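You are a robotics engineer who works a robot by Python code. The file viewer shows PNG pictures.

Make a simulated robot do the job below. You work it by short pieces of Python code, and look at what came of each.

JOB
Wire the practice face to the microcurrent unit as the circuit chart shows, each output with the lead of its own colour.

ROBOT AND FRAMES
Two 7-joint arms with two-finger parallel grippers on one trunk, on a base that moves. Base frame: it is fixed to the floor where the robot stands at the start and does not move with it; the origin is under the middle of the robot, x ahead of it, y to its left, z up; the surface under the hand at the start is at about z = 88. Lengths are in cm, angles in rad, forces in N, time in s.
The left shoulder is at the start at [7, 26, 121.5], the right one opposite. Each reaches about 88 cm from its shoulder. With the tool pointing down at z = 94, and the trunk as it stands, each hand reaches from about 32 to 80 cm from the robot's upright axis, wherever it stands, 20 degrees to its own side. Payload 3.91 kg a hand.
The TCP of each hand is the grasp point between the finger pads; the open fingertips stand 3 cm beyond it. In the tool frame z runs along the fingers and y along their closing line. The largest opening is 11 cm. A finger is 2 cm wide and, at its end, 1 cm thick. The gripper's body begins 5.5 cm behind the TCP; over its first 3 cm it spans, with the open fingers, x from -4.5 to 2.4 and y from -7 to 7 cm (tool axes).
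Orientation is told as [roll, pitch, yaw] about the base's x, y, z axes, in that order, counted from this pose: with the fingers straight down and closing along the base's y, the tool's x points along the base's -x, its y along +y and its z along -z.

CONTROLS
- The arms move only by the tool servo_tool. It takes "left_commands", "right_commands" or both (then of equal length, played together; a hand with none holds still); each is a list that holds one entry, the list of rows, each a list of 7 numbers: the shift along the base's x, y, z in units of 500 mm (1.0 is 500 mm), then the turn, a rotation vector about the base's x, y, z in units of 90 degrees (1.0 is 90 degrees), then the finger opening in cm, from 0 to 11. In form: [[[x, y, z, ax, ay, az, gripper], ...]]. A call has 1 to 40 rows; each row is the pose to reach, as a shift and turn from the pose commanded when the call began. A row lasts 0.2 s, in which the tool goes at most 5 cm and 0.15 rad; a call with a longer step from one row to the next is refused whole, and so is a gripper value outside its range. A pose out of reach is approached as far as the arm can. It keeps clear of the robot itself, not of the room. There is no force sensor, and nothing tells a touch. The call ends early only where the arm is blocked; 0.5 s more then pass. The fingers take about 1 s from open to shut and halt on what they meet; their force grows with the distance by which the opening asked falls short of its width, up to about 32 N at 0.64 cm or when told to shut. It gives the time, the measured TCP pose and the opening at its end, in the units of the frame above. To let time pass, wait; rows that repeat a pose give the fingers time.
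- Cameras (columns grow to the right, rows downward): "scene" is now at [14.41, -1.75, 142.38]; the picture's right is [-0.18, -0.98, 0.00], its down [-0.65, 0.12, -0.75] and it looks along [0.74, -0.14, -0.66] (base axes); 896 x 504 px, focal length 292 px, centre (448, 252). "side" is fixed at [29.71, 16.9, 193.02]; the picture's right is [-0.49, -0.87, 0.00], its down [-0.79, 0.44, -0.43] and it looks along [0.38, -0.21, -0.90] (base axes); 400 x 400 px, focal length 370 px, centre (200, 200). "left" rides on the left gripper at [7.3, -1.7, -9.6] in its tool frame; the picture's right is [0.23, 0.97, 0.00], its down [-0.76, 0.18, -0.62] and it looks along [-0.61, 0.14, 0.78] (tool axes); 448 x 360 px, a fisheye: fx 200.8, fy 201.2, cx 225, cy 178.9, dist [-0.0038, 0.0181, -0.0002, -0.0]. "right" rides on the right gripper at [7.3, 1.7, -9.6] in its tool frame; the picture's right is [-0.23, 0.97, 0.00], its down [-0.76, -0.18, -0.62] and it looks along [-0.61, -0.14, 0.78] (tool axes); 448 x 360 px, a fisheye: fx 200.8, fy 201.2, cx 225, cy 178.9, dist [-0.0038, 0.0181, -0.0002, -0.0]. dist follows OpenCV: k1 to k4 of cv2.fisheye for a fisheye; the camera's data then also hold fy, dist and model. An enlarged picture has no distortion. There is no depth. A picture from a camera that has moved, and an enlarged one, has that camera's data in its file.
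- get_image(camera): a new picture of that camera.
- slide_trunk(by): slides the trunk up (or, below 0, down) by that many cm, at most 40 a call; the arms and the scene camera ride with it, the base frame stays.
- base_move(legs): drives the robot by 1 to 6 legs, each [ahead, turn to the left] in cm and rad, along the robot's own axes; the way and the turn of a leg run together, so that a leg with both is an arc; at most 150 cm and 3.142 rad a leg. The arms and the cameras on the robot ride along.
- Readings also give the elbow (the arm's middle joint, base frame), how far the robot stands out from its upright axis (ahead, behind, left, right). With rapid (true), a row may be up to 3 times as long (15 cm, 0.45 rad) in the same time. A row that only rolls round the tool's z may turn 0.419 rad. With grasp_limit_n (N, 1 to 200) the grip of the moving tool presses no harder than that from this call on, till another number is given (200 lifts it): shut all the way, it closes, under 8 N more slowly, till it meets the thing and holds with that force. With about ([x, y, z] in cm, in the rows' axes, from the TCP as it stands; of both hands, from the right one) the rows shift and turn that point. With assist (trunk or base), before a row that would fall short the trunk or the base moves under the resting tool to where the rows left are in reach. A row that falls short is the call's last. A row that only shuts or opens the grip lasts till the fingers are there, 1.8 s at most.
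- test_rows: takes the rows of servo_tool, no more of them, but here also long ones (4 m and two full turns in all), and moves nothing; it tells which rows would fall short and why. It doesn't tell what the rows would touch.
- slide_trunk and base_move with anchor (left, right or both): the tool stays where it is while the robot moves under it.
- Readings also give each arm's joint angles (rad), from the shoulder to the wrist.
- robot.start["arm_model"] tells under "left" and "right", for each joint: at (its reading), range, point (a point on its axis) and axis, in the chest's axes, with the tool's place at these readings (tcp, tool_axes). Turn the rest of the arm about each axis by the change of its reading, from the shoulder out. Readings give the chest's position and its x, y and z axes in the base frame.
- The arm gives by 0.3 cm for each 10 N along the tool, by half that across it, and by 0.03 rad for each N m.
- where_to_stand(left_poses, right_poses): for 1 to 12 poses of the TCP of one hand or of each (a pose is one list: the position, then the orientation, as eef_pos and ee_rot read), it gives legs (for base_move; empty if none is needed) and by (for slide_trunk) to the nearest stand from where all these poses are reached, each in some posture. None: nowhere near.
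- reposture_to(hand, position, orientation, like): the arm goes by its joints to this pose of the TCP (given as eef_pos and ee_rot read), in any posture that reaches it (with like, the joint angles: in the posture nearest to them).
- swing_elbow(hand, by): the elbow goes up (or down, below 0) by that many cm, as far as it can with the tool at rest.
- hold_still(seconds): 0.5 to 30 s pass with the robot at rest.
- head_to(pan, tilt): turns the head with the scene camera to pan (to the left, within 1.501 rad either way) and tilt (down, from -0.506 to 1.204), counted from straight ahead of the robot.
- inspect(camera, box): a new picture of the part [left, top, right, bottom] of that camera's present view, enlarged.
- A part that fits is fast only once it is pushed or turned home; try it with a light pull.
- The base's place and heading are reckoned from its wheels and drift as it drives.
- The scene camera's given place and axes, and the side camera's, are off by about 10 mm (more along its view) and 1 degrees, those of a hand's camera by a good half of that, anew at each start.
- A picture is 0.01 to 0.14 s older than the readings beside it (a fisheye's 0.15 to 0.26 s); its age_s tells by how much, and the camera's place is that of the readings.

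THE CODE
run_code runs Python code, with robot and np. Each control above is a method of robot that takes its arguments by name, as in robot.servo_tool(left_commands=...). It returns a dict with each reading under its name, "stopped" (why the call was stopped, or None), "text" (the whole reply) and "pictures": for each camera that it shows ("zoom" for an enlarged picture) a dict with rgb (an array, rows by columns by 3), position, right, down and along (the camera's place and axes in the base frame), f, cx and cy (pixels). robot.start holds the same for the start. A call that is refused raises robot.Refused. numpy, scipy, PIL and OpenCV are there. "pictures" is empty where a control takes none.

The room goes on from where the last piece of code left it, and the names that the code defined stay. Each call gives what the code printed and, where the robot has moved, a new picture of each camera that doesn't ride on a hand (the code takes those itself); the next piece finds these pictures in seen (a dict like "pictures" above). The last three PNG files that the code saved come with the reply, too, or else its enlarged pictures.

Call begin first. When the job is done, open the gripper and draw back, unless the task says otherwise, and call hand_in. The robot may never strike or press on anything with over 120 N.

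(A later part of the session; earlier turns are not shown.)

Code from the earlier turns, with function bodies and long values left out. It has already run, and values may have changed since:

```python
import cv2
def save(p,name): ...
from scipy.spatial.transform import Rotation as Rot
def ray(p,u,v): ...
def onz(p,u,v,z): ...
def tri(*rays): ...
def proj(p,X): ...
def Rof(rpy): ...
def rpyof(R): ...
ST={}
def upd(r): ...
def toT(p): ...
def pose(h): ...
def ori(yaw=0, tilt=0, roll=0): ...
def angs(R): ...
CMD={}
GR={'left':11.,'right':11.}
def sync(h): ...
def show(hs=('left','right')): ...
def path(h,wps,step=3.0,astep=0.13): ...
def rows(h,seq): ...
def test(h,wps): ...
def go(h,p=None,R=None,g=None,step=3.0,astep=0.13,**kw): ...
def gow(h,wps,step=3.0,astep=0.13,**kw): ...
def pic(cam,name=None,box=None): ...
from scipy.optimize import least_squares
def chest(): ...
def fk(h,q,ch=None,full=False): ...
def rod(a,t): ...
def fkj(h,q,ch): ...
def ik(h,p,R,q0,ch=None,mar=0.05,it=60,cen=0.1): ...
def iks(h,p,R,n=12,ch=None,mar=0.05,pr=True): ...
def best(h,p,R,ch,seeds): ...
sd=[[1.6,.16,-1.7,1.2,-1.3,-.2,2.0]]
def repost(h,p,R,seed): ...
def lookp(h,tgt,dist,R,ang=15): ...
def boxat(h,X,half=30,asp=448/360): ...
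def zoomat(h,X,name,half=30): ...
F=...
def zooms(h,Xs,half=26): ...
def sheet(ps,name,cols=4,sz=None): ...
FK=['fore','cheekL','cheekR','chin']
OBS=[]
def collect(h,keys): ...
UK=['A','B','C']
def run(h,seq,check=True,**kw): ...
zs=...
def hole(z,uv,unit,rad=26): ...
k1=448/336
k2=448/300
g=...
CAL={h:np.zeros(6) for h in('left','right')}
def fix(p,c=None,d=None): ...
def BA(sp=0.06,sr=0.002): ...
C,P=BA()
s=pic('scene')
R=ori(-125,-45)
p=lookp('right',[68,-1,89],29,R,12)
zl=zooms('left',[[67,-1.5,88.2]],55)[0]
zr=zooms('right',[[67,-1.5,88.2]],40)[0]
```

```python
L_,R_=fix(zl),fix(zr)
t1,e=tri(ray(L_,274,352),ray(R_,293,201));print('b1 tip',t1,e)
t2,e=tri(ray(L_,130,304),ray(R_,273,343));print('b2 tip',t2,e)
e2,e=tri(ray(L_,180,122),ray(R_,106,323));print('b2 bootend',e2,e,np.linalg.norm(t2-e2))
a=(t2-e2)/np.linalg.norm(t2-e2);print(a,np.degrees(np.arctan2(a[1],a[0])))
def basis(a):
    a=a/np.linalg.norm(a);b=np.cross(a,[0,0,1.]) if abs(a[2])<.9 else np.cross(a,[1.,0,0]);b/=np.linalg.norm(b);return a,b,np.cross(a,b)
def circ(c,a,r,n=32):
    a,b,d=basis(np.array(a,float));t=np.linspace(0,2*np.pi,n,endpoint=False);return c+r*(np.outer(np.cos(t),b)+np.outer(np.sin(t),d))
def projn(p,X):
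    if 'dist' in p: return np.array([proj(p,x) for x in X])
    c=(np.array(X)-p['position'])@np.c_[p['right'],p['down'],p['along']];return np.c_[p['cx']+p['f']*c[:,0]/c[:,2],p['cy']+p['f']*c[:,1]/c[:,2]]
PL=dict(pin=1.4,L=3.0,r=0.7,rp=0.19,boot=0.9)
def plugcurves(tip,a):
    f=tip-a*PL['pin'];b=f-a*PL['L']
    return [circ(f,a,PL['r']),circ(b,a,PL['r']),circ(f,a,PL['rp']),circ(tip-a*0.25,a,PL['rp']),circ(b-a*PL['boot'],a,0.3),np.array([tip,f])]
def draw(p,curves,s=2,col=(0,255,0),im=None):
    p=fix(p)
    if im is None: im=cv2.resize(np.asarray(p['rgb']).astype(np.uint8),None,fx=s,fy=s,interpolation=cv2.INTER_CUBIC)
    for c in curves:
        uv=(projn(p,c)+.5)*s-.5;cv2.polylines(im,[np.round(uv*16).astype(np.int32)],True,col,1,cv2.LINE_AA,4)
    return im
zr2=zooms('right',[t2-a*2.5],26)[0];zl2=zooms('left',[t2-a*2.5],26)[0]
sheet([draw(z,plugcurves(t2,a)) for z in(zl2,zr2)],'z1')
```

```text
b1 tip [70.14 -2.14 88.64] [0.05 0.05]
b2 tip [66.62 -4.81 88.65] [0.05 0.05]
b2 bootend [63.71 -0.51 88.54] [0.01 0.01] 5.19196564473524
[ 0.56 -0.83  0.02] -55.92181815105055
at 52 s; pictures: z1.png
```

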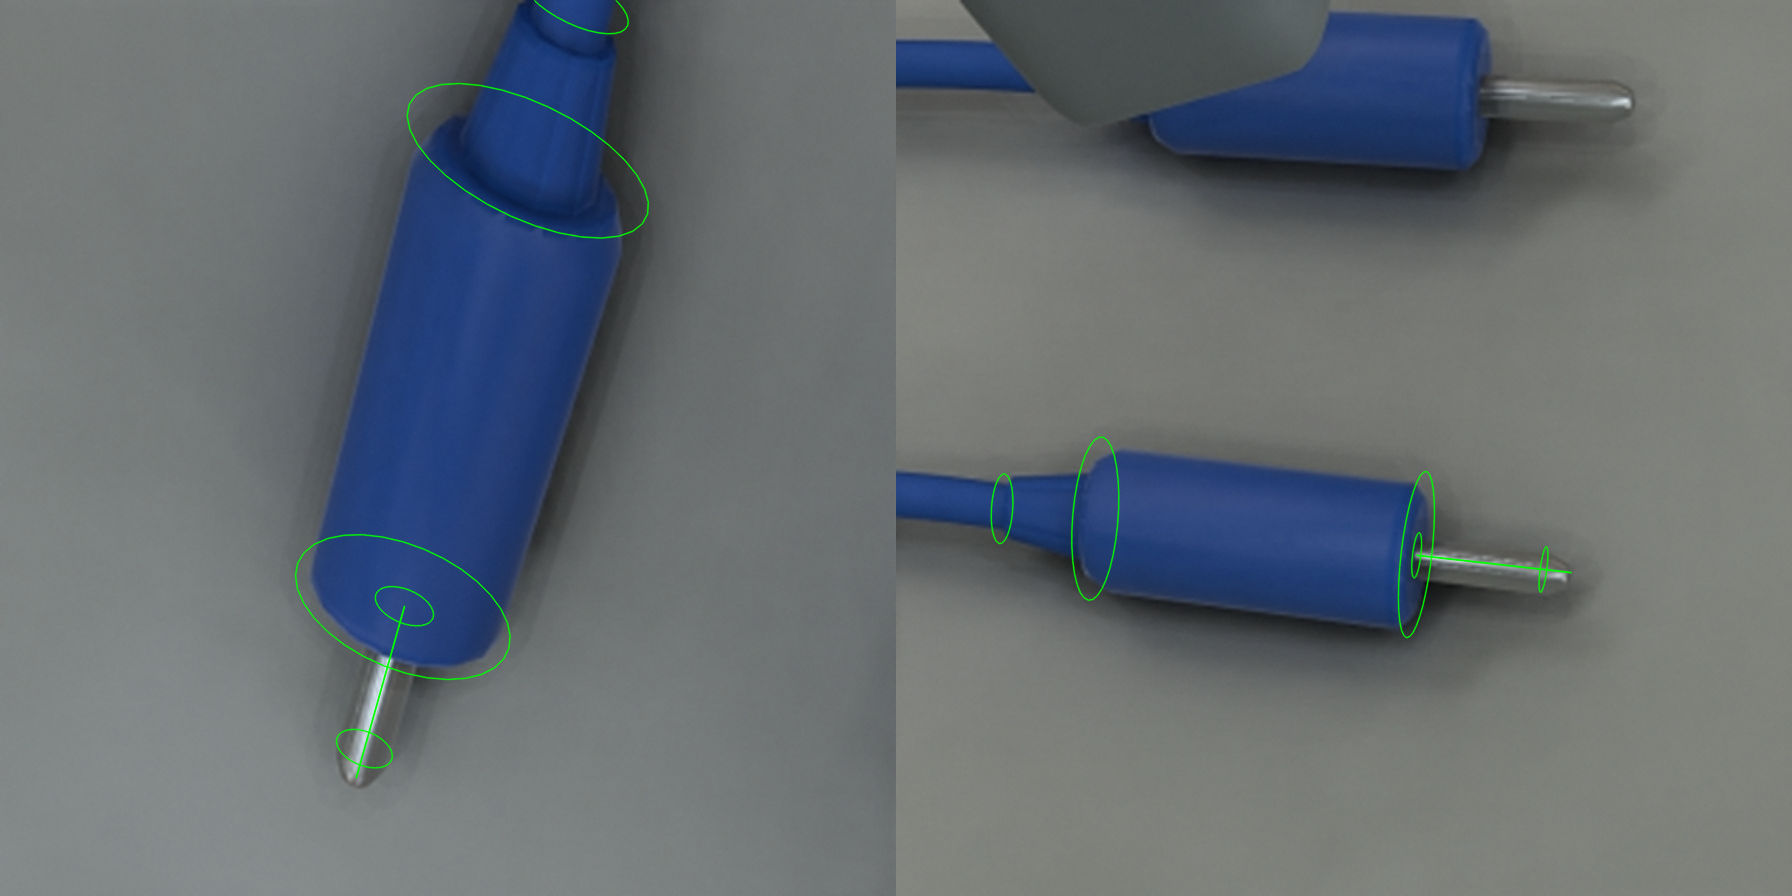

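```python
PL.update(r=0.6,rp=0.17)
UA=np.array([np.cos(np.radians(-0.8)),np.sin(np.radians(-0.8)),0])
for zc in(128,120):
  ch=(np.array([chest()[0][0],chest()[0][1],zc]),chest()[1])
  for k in UK:
    o=[]
    for t in(10,15,20,25):
        R=ori(-0.8,t);p=F[k]-UA*1.75-[0,0,0.3]-R@[0,0,3]
        b=best('left',p,R,ch,sd); b2=best('right',p,R,ch,sd)
        o.append((t,round(float(b[0]),2),None if b[1] is None else round(float(b[1][3]),2),'R',round(float(b2[0]),2)))
    print(zc,k,o)
R=ori(-0.8,15);p=F['B']-UA*1.75-[0,0,0.3]-R@[0,0,3];test('left',[(p,R)])
R=ori(-0.8,20);p=F['C']-UA*1.75-[0,0,0.3]-R@[0,0,3];test('left',[(p,R)])
e1=onz(L_,349,193,88.55);a1=(t1-e1);print(a1,np.linalg.norm(a1),np.degrees(np.arctan2(a1[1],a1[0])))
```

```text
128 A [(10, 0.16, 0.57, 'R', -1.0), (15, 0.19, 0.82, 'R', -1.0), (20, 0.21, 0.98, 'R', 0.03), (25, 0.23, 1.11, 'R', 0.07)]
128 B [(10, 0.19, 0.34, 'R', 0.09), (15, 0.19, 0.55, 'R', 0.13), (20, 0.21, 0.78, 'R', 0.17), (25, 0.23, 0.94, 'R', 0.24)]
128 C [(10, 0.07, 0.39, 'R', 0.21), (15, 0.11, 0.41, 'R', 0.18), (20, 0.14, 0.47, 'R', 0.19), (25, 0.21, 0.69, 'R', 0.21)]
120 A [(10, 0.11, 0.71, 'R', -1.0), (15, 0.14, 0.93, 'R', -1.0), (20, 0.16, 1.08, 'R', 0.02), (25, 0.17, 1.2, 'R', 0.04)]
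120 B [(10, 0.13, 0.47, 'R', -1.0), (15, 0.11, 0.69, 'R', 0.1), (20, 0.13, 0.89, 'R', 0.11), (25, 0.14, 1.03, 'R', 0.12)]
120 C [(10, -1.0, None, 'R', 0.11), (15, 0.08, 0.31, 'R', 0.1), (20, 0.13, 0.55, 'R', 0.12), (25, 0.13, 0.77, 'R', 0.13)]
every row is in reach
every row is in reach
[ 3.02 -4.18  0.09] 5.158498246018328 -54.194288700101254
at 52 s; pictures: scene, side
```

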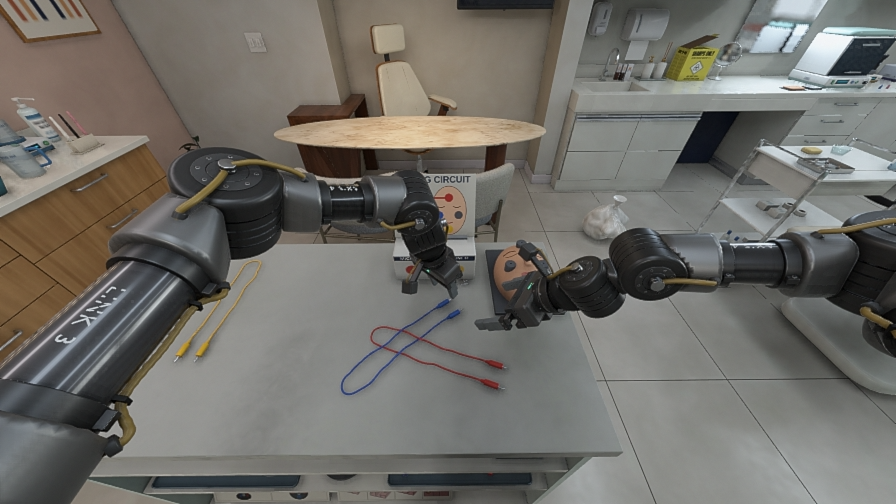

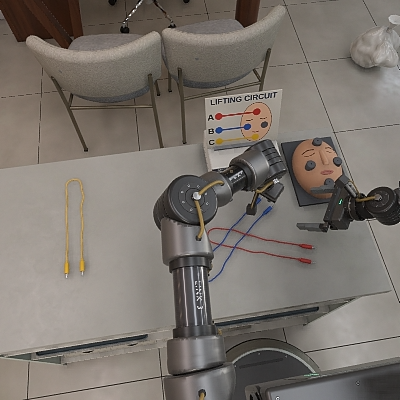

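```python
def boxpts(lo,hi,n=5): return np.array(np.meshgrid(*[np.linspace(a,b,n) for a,b in zip(lo,hi)])).reshape(3,-1).T
def gpts(h,g):
    s=-1 if h=='left' else 1
    return {'body':boxpts([-4.5,-7,-12],[2.4,7,-5.5],7),'wrist':boxpts([-4.5,-4.5,-22],[4.5,4.5,-12]),'cam':boxpts([5,s*1.7-2.3,-13],[10,s*1.7+2.3,-8.3]),
      'fing':np.vstack([boxpts([-1,g/2,0.8],[1,g/2+1,3],3),boxpts([-1,-g/2-1,0.8],[1,-g/2,3],3),boxpts([-1.3,g/2,-5.5],[1.3,g/2+1.8,0.8]),boxpts([-1.3,-g/2-1.8,-5.5],[1.3,-g/2,0.8])])}
def dbox(X,lo,hi):
    d=np.maximum(np.array(lo)-X,X-np.array(hi));return np.linalg.norm(np.maximum(d,0),axis=1)+np.minimum(d.max(1),0)
def dcyl(X,c,r,top):
    d=np.c_[np.linalg.norm(X[:,:2]-c[:2],axis=1)-r,X[:,2]-top];return np.linalg.norm(np.maximum(d,0),axis=1)+np.minimum(d.max(1),0)
EXTRA={}
def clear(h,p,R,g,lim=3):
    out={}
    for nm,Pt in gpts(h,g).items():
        X=p+Pt@R.T
        D={'table':X[:,2]-88,'unit':dbox(X,[76.9,-8.2,88],[90,13.2,97.6]),'chart':dbox(X,[82,-8.5,97],[91,13.5,114.5]),'nose':dbox(X,[73.5,-22.3,88],[79,-20.5,97.3]),'face':dbox(X,[68,-27,88],[84,-16,95.5])}
        for k in FK: D[k]=dcyl(X,F[k],1.35,F[k][2])
        for k,f in EXTRA.items(): D[k]=f(X)
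        for k,d in D.items():
            if d.min()<lim: out[nm+'-'+k]=round(float(d.min()),2)
    return out
def grasp_pose(tip,hd,tilt,back=1.75,gap=0.08):
    a=np.array([np.cos(np.radians(hd)),np.sin(np.radians(hd)),0]);R=ori(hd,tilt);t=np.radians(abs(tilt))
    c=np.array(tip,float)-a*(1.4+back);c[2]=88+gap+0.75*np.sin(t)+0.25*(1-np.cos(t))
    return c-R@[0,0,3],R
pg,Rg=grasp_pose(t1,-54.3,15);print(pg,clear('left',pg,Rg,3))
gow('left',[(pg+[0,0,3],Rg,3.0),(pg+[0,0,0.8],Rg,3.0)],step=1.5);upd(robot.hold_still(seconds=0.6));show(['left'])
def fingercurves(h,g=None):
    p,R=pose(h);g=ST[h+'_gripper_width'] if g is None else g
    return [p+np.array([[-1,y,1],[-1,y,3],[1,y,3],[1,y,1]])@R.T for y in(-g/2,g/2)]
def look2(X,curves,hl=36,hr=26,name='z1',cams=('left','right')):
    zs=[zooms(c,[X],hh)[0] for c,hh in zip(cams,(hl,hr))]
    sheet([draw(z,curves) for z in zs],name);return [fix(z) for z in zs]
a1=a1/np.linalg.norm(a1)
Z=look2(t1-a1*2.5,plugcurves(t1,a1)+fingercurves('left'),45,26)
```

```text
[67.85  1.05 91.18] {'body-unit': 1.66, 'fing-table': 0.02}
left [67.96  1.03 91.95] [-54.37  15.01   0.11] w 2.96 err [ 0.11 -0.03 -0.03] [ 0.06 -0.1  -0.04] q [ 1.6   0.02 -2.07  1.19 -0.86  0.13  1.88] elb [ 50.64  24.04 127.05]
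t 53.8 chest z 127.38 stopped None
at 54 s; pictures: scene, side, z1.png
```

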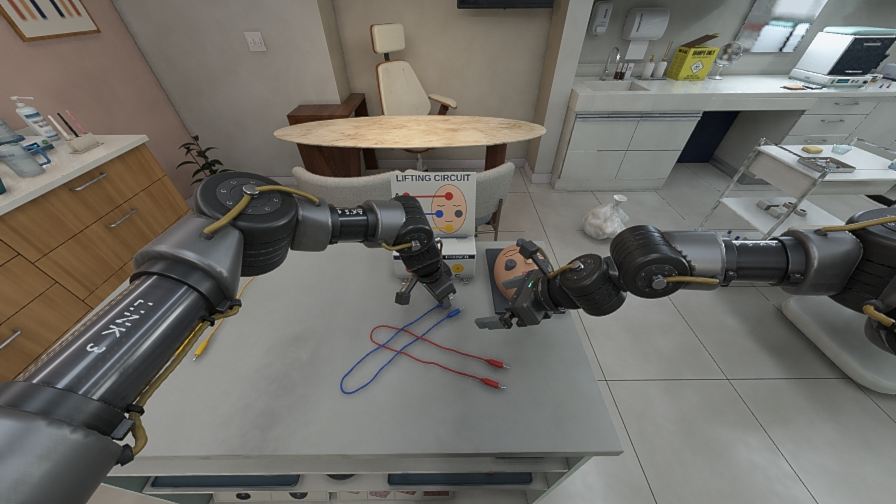

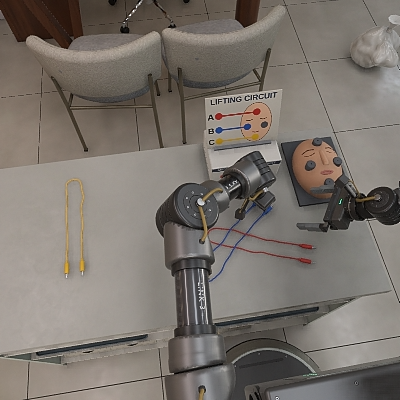

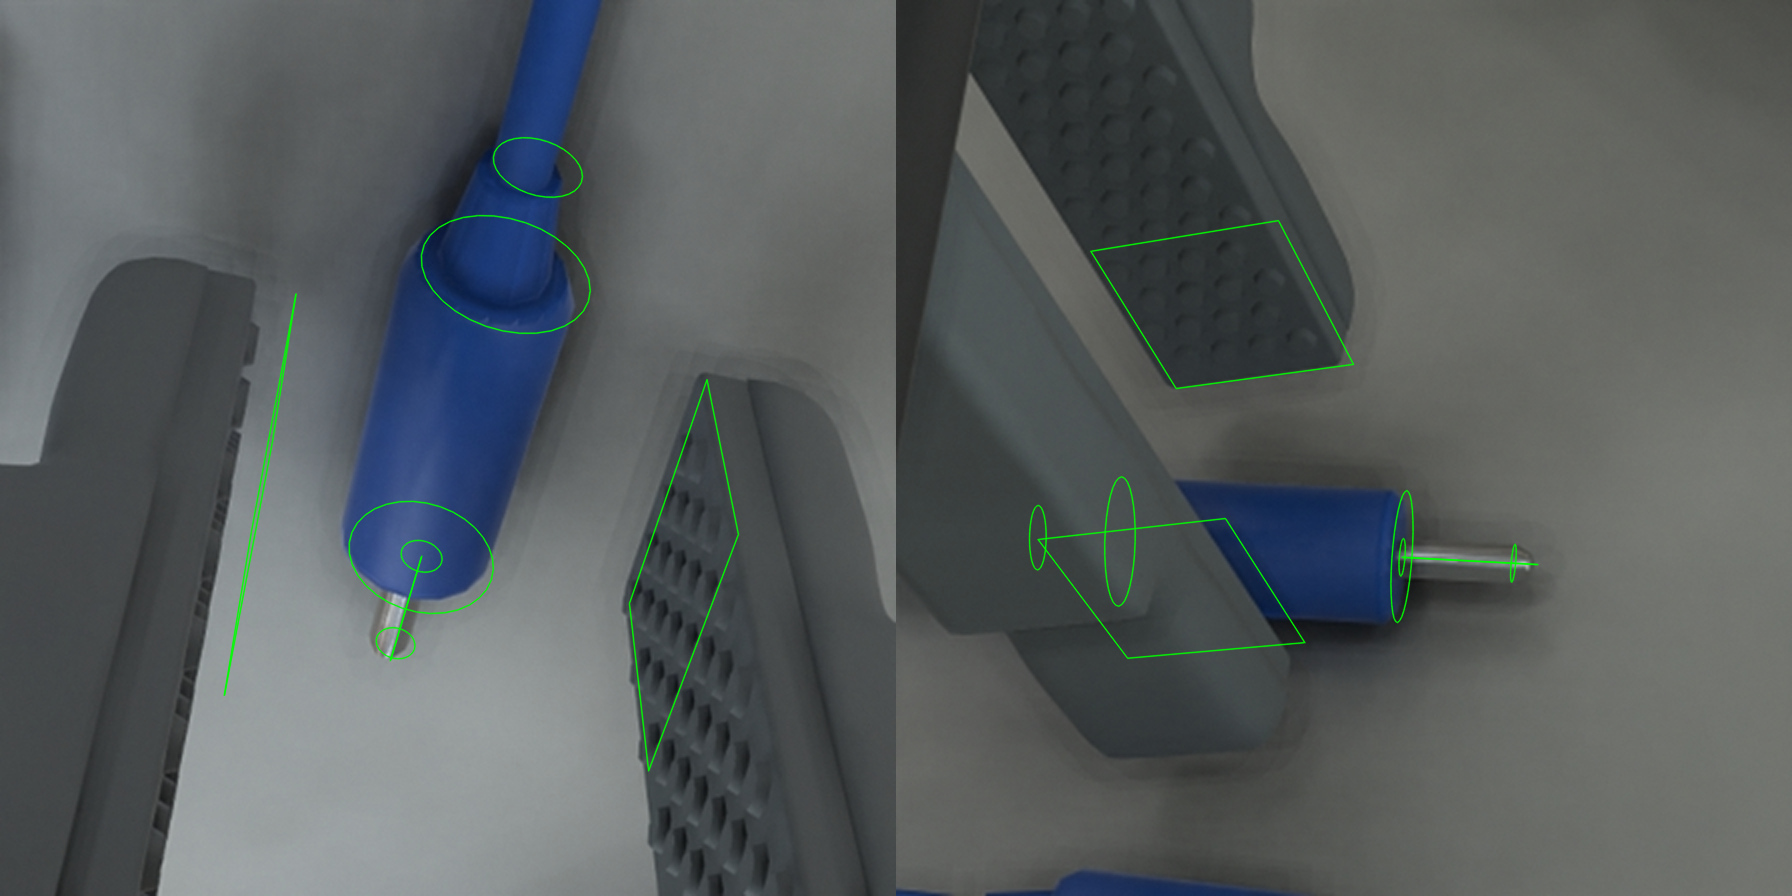

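```python
go('left',pg+[-0.04,0,0.03],Rg,step=0.4);upd(robot.hold_still(seconds=0.5));show(['left'])
go('left',g=1.8);go('left',g=0);show(['left'])
go('left',pg+[0,0,4.3],step=1.0);upd(robot.hold_still(seconds=0.6));show(['left'])
Z=look2(t1-a1*2.5+[0,0,4.3],plugcurves(t1+[0,0,4.3],a1)+fingercurves('left'),45,26)
```

```text
left [67.63  1.06 91.36] [-54.37  15.01   0.11] w 2.96 err [-0.18  0.01  0.15] [ 0.06 -0.1  -0.04] q [ 1.59  0.01 -2.08  1.18 -0.85  0.12  1.87] elb [ 50.6   23.88 126.33]
t 55.0 chest z 127.38 stopped None
left [67.67  1.04 91.34] [-54.37  15.01   0.11] w 1.08 err [-0.14 -0.02  0.13] [ 0.06 -0.1  -0.04] q [ 1.59  0.01 -2.08  1.18 -0.85  0.13  1.87] elb [ 50.67  23.85 126.66]
t 56.2 chest z 127.39 stopped None
left [67.82  1.02 95.45] [-54.37  15.01   0.11] w 1.08 err [-0.03 -0.03 -0.03] [ 0.06 -0.1  -0.04] q [ 1.66  0.04 -2.03  1.24 -0.91  0.14  1.9 ] elb [ 50.72  24.85 129.6 ]
t 58.2 chest z 127.39 stopped None
at 58 s; pictures: scene, side, z1.png
```

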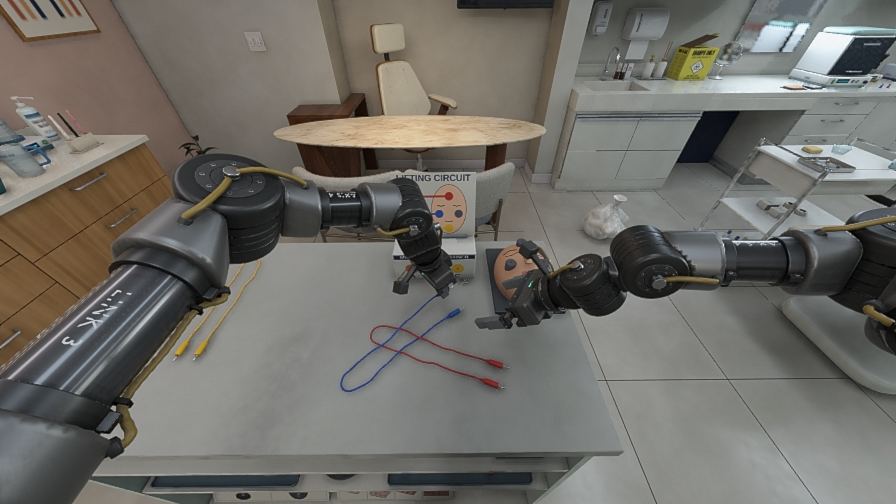

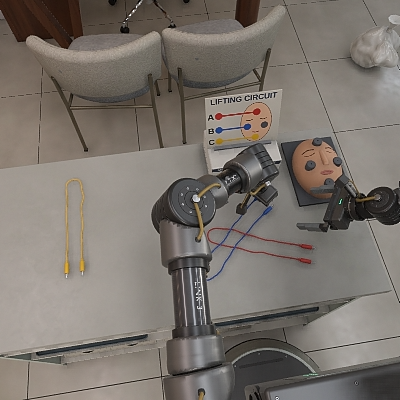

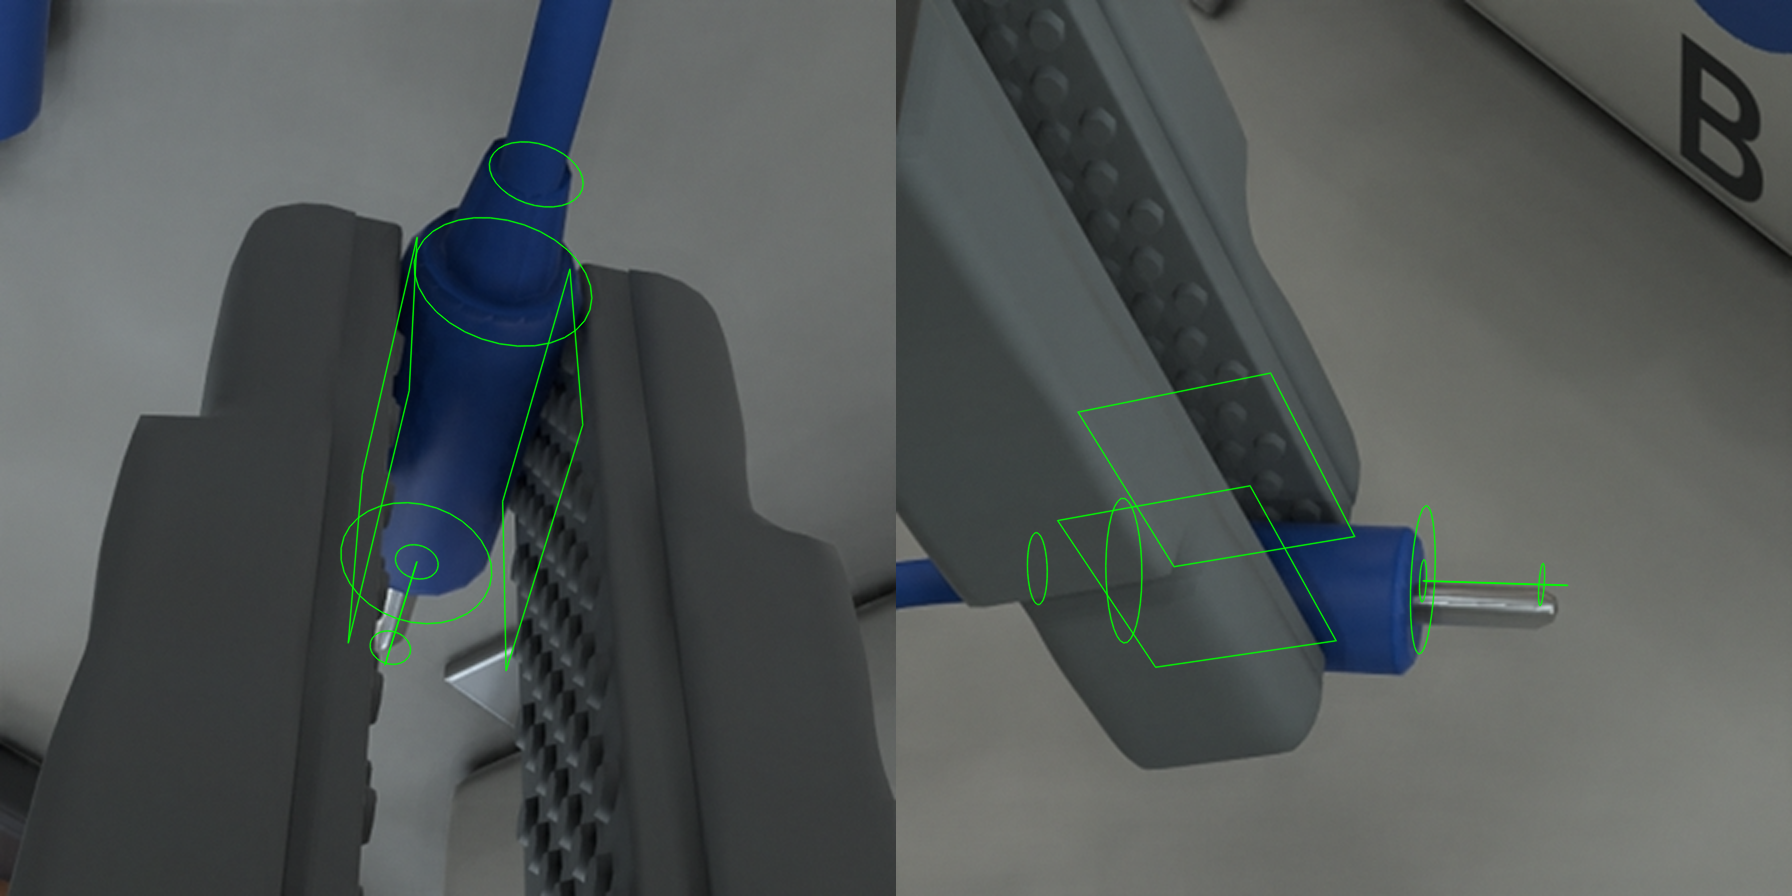

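```python
def px(u,v,s=2,w=896): return ((u%w)+.5)/s-.5,((v%w)+.5)/s-.5
def tri2(Z,a,b): return tri(ray(Z[0],*px(*a)),ray(Z[1],*px(*b)))
tp,e=tri2(Z,(383,654),(1558,609));be,e2_=tri(ray(Z[0],*px(530,165)),ray(Z[1],*px(1030,587)))
print(tp,e,be,e2_)
p,R=pose('left');tipT=R.T@(tp-p);print('tip in tool',tipT)
fb=tri(ray(Z[1],*px(1416,600)),(tp,np.array([np.cos(np.radians(-54.3)),np.sin(np.radians(-54.3)),0])));print(fb)
axT=ori(0,15).T@np.array([1.,0,0])
R=ori(-0.8,15);p=F['B']-UA*1.2-R@tipT;print(p,clear('left',p,R,1.1),clear('left',p+UA*2.6,R,1.1))
gow('left',[(p-UA*3,ori(-25,15)),(p-UA*1.5,R),(p,R)],step=1.5);show(['left'])
Rr=ori(-105,-55);pr=lookp('right',F['B']-UA*1.5,25,Rr,12);print(pr,clear('right',pr,Rr,11))
```

```text
[70.05 -2.14 92.82] [0.07 0.07] [66.94  2.15 92.79] [0.06 0.06]
tip in tool [-3.05 -0.04  3.54]
(array([69.21, -1.01, 92.81]), array([0.02, 0.02]))
[71.9   2.62 94.88] {} {'fing-unit': 0.64}
left [71.92  2.57 94.98] [-0.92 15.24 -0.11] w 1.08 err [ 0.02 -0.05  0.1 ] [-0.11 -0.24 -0.15] q [ 1.58 -0.08 -1.92  0.95 -1.15 -0.02  2.63] elb [ 50.4   20.08 126.66]
t 60.7 chest z 127.17 stopped None
[70.36 -9.95 99.05] {'body-nose': 2.12, 'body-cheekL': 2.08, 'fing-unit': 0.67}
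at 61 s; pictures: scene, side
```

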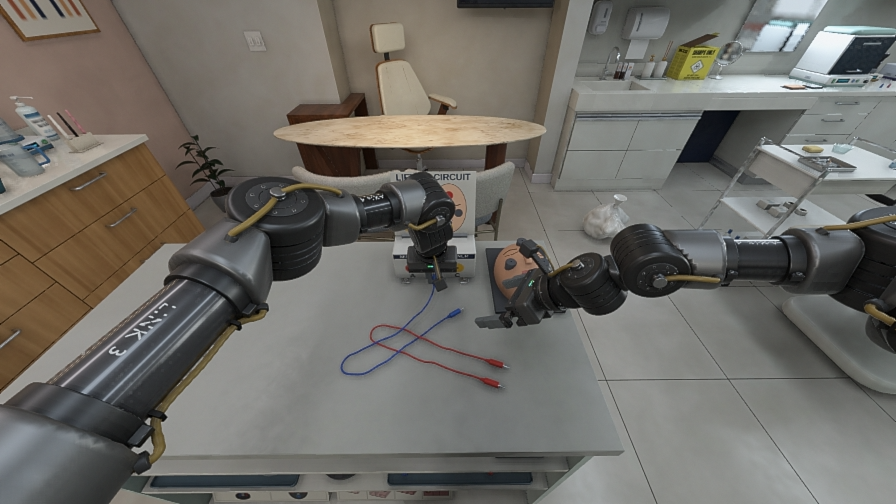

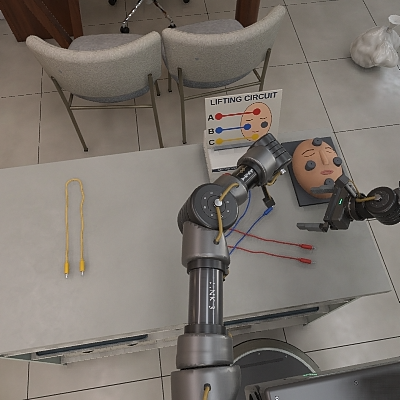

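```python
def other(h):
    o='left' if h=='right' else 'right';p,R=pose(o);Y=np.vstack([p+v@R.T for v in gpts(o,ST[o+'_gripper_width']).values()])
    return lambda X: np.linalg.norm(X[:,None]-Y[None],axis=2).min(1)
def clr(h,p,R,g=None,lim=3):
    EXTRA['other']=other(h);r=clear(h,p,R,GR[h] if g is None else g,lim);EXTRA.pop('other');return r
Rr=ori(-112,-58);pr=lookp('right',F['B']-UA*1.5,28,Rr,12);print(pr,clr('right',pr,Rr,lim=5))
for pp,RR,g in path('right',[(pr,Rr)]): print(clr('right',pp,RR))
```

```text
[ 67.94 -11.55 100.43] {'body-nose': 2.81, 'body-face': 4.03, 'body-cheekL': 4.45, 'body-chin': 4.2, 'fing-unit': 4.02, 'fing-nose': 4.81, 'fing-face': 3.81, 'fing-cheekL': 2.92, 'fing-other': 4.52}
{}
{}
{}
{'body-nose': 2.81, 'fing-cheekL': 2.92}
at 61 s; pictures: none, as the robot has not moved
```

```python
go('right',pr,Rr,step=2);upd(robot.hold_still(seconds=0.8));show()
def held(h): 
    p,R=pose(h);return p+R@tipT,R@axT
def sockcurves(k): 
    a=UA if k in UK else np.array([0,0,-1.]);return [circ(F[k],a,0.27)]
Z=look2(F['B']-UA*1.2,[],26,26)
```

```text
left [71.9   2.58 94.98] [-0.92 15.24 -0.11] w 1.08 err [ 0.   -0.04  0.1 ] [-0.11 -0.24 -0.15] q [ 1.58 -0.08 -1.92  0.95 -1.15 -0.02  2.63] elb [ 50.4   20.08 126.66]
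right [ 67.87 -11.62 100.45] [-111.84  -57.87    0.06] w 11.0 err [-0.07 -0.08  0.02] [-0.13  0.02  0.11] q [ 1.44  0.7  -1.81  1.63 -0.28  0.16 -1.82] elb [ 43.27 -48.28 122.57]
t 63.0 chest z 127.31 stopped None
at 63 s; pictures: scene, side, z1.png
```

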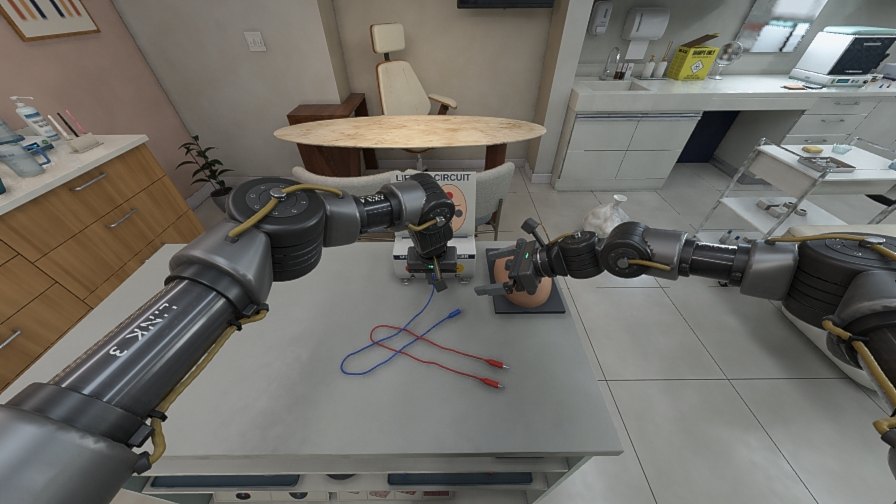

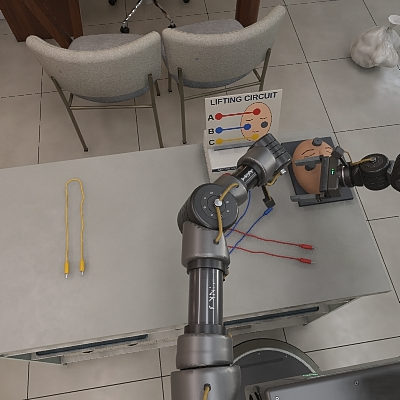

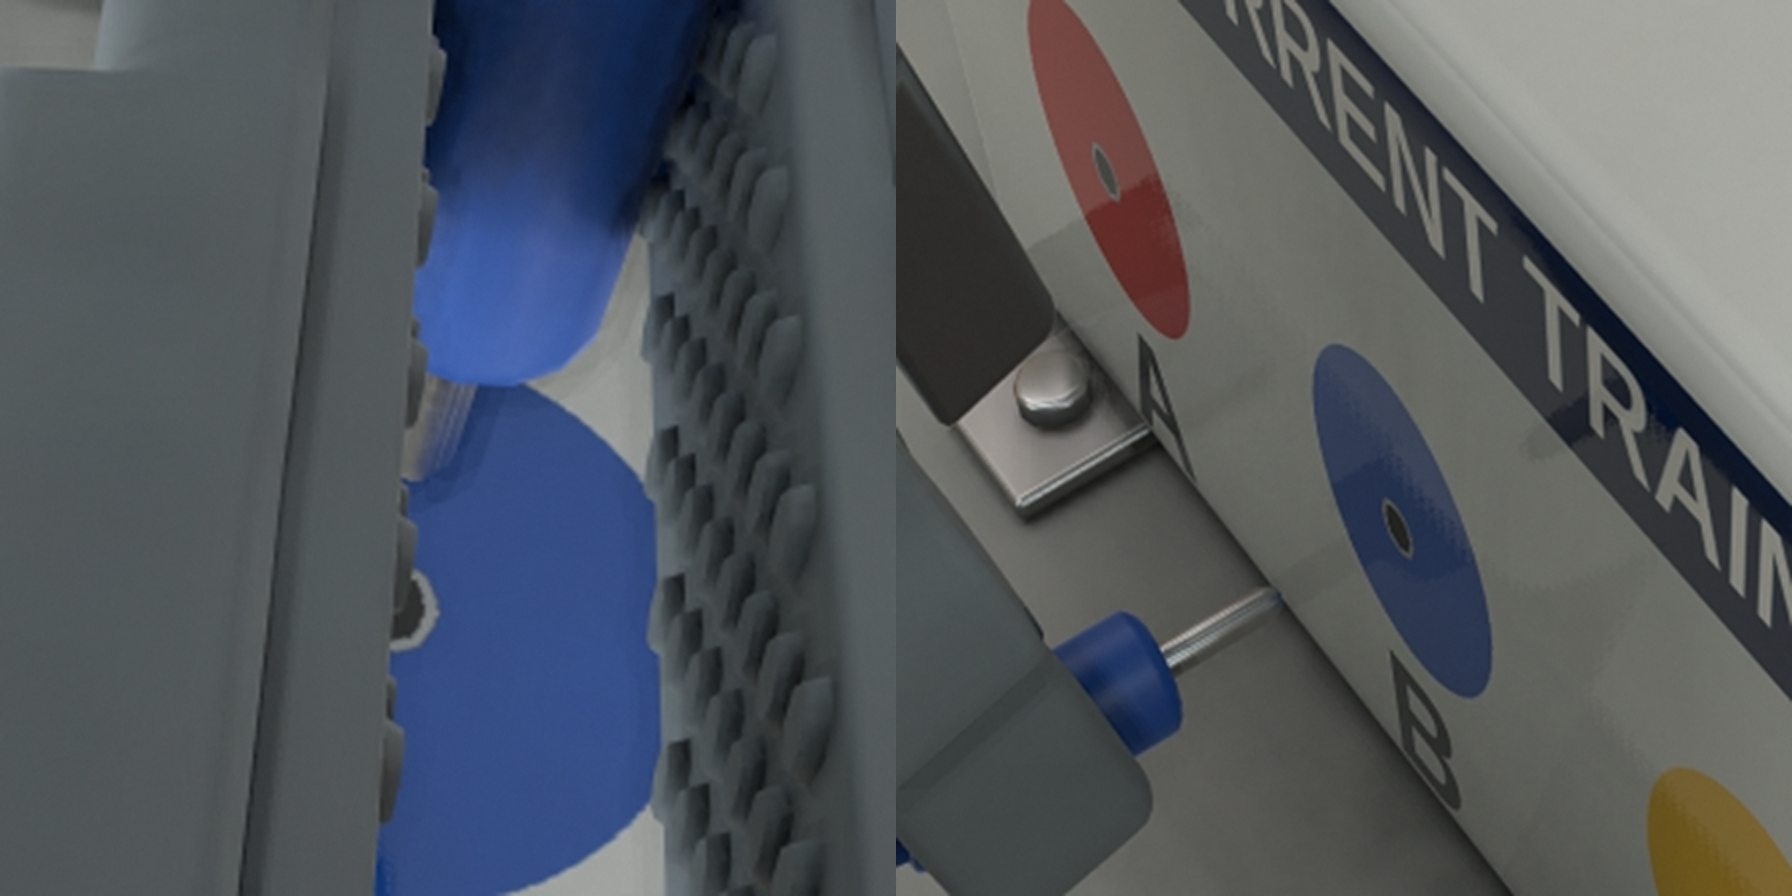

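```python
tp,e=tri2(Z,(414,474),(1282,597));ho,e2_=tri2(Z,(398,610),(1398,529));print(tp,e,ho,e2_,'hole-tip',ho-tp, held('left'))
def axline(X,a,l=3): return np.array([X-a*l,X])
sheet([draw(z,plugcurves(tp,held('left')[1])+[circ(ho,UA,0.27),circ(ho,UA,1.75)]) for z in Z],'z1')
```

```text
[75.59  2.35 92.31] [0.15 0.15] [76.96  2.47 92.17] [0.15 0.15] hole-tip [ 1.37  0.13 -0.14] (array([75.78,  2.47, 92.37]), array([ 1.  , -0.02,  0.  ]))
at 63 s; pictures: z1.png
```

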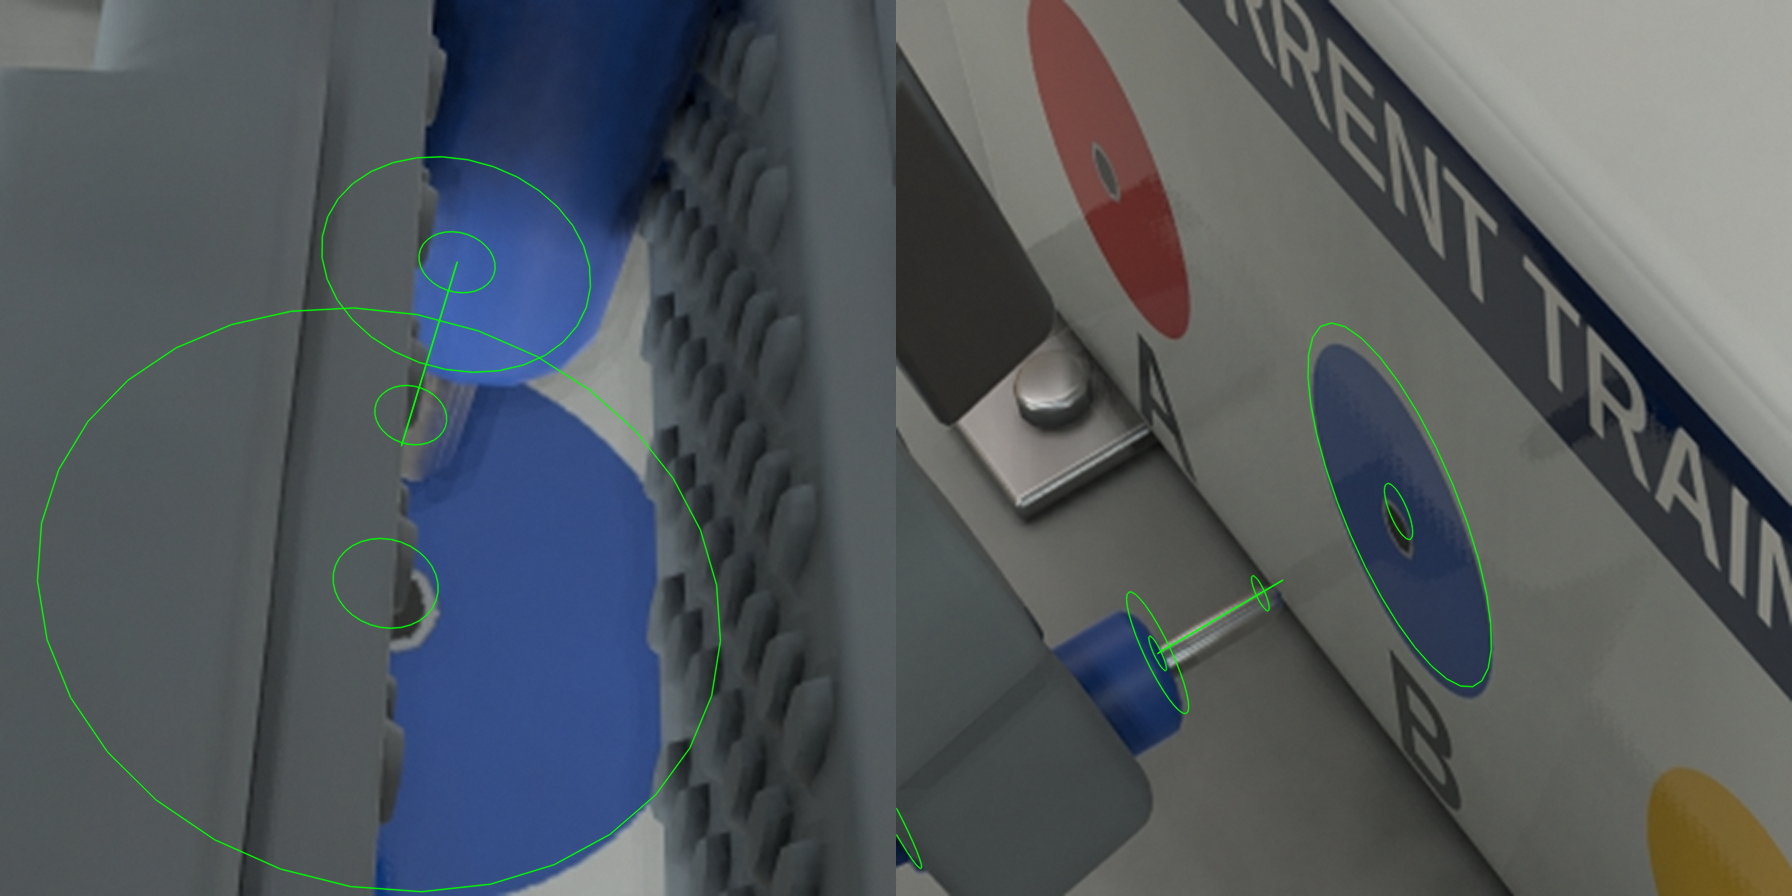

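```python
def nudge(h,d,step=0.5,wait=0.7):
    go(h,CMD[h][0]+np.array(d,float),step=step)
    if wait: upd(robot.hold_still(seconds=wait))
    show([h])
nudge('left',UA*0.85+[0,0.14,-0.13])
Z=look2(F['B']-UA*0.7,[],20,16);print(Z[0]['f'],Z[1]['f'])
```

```text
left [72.58  2.66 94.61] [-0.92 15.24 -0.11] w 1.08 err [-0.17 -0.09 -0.14] [-0.11 -0.24 -0.15] q [ 1.57 -0.1  -1.93  0.89 -1.14 -0.    2.59] elb [ 49.86  19.66 126.22]
t 64.6 chest z 127.31 stopped None
1671.2 1671.2
at 65 s; pictures: scene, side, z1.png
```

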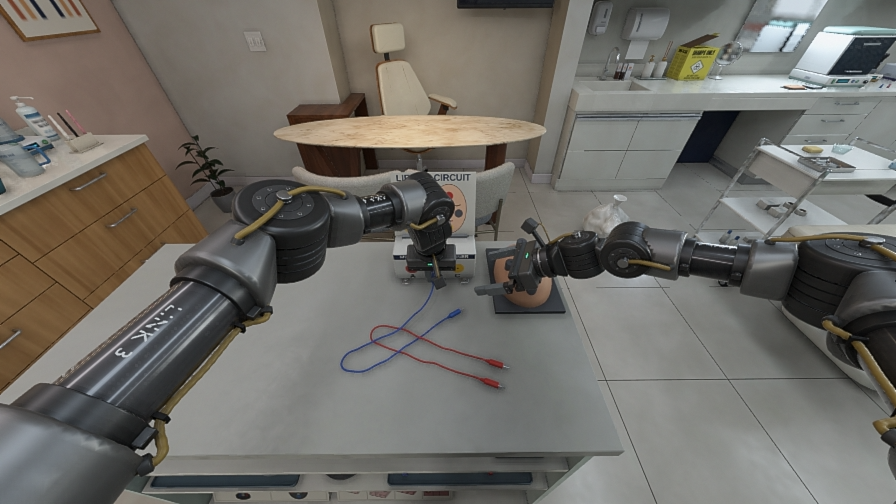

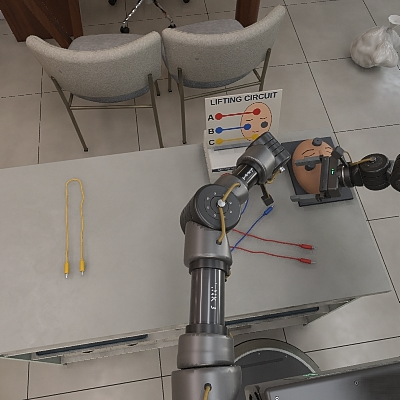

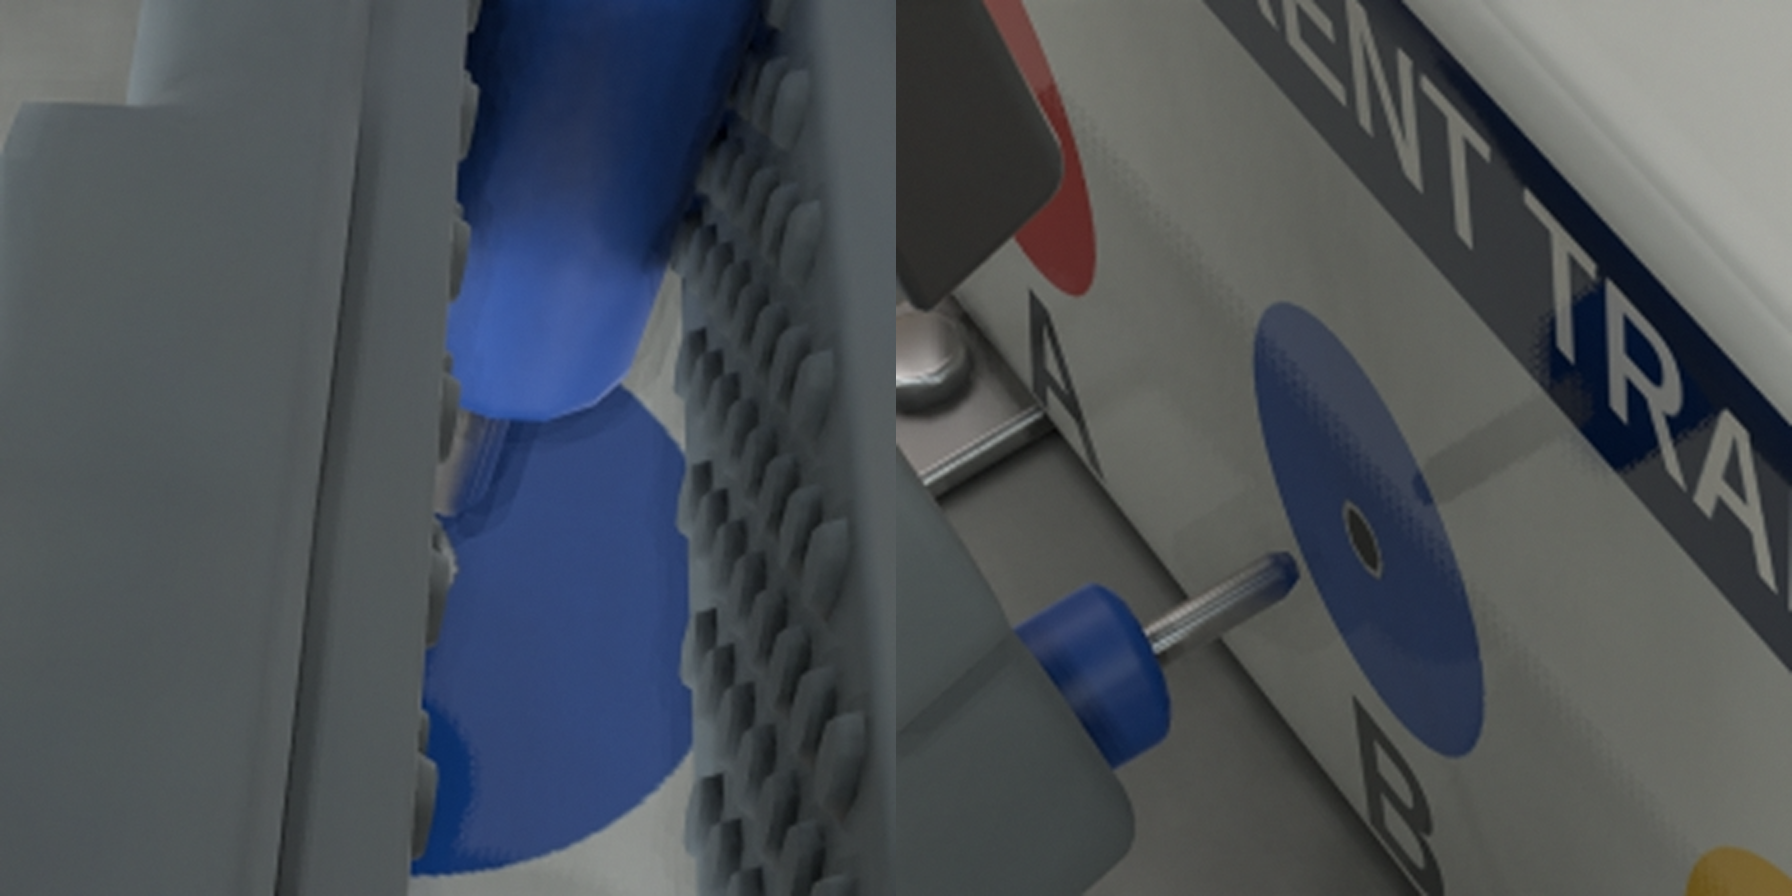

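```python
def onplane(z,uv,X0,n):
    o,d=ray(z,*uv);return o+d*((X0-o)@n)/(d@n)
# disc radius from earlier views
rs=[]
for o in OBS:
    if o['k'] not in UK: continue
    z=fix(o['z']);im=np.asarray(z['rgb']).astype(float);sat=im.max(2)-im.min(2);u,v=o['uv'].astype(int)
    m=(sat>0.5*np.median(sat[v-25:v+25,u-25:u+25])).astype(np.uint8)
    cs,_=cv2.findContours(m,cv2.RETR_EXTERNAL,cv2.CHAIN_APPROX_NONE);c=[c for c in cs if cv2.pointPolygonTest(c,(int(u),int(v)),False)>0][0][::8,0]
    c0=onplane(z,o['uv'],F[o['k']],UA);r=[np.linalg.norm(onplane(z,x,F[o['k']],UA)-c0) for x in c];rs.append((np.median(r),np.std(r)))
print(np.array(rs).T)
RD=float(np.median(np.array(rs)[:,0]))+0.005
def disc_center(z,pts,X0,n,r):
    Pn=np.array([onplane(z,px(*x),X0,n) for x in pts]);_,b,d=basis(n)
    s=least_squares(lambda x:np.linalg.norm(Pn-(X0+x[0]*b+x[1]*d),axis=1)-r,[0,0]);c=X0+s.x[0]*b+s.x[1]*d
    print('rim res',s.fun);return (proj(z,c)+.5)*2-.5
def offset(Z,tips,holes,X0):
    Zs=[]
    for z,hh in zip(Z,holes):
        o,d=ray(z,*px(*hh));q=dict(z);w=X0-o;q['position']=o+(w-(w@d)*d);Zs.append(q)
    tp,e=tri(*[ray(z,*px(*t)) for z,t in zip(Zs,tips)]);print('hole-tip',X0-tp,'res',e);return X0-tp,Zs
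hl=disc_center(Z[0],[(625,387),(660,419),(685,457),(690,746),(600,832),(500,868),(420,875)],F['B'],UA,RD);print(hl)
d,Zs=offset(Z,[(447,510),(1296,567)],[hl,(1363,540)],F['B'])
sheet([draw(z,plugcurves(F['B']-d,held('left')[1])+[circ(F['B'],UA,0.25),circ(F['B'],UA,RD)]) for z in Zs],'z1')
```

```text
[[1.71 1.7  1.71 1.7  1.69 1.7  1.69 1.69 1.7  1.7  1.7  1.69 1.69 1.68 1.69]
 [0.06 0.05 0.04 0.03 0.03 0.02 0.03 0.04 0.05 0.03 0.02 0.03 0.04 0.04 0.04]]
rim res [-0.    0.01 -0.01 -0.01  0.01  0.   -0.  ]
[390.66 561.68]
hole-tip [ 0.49 -0.18  0.04] res [0.03 0.03]
at 65 s; pictures: z1.png
```

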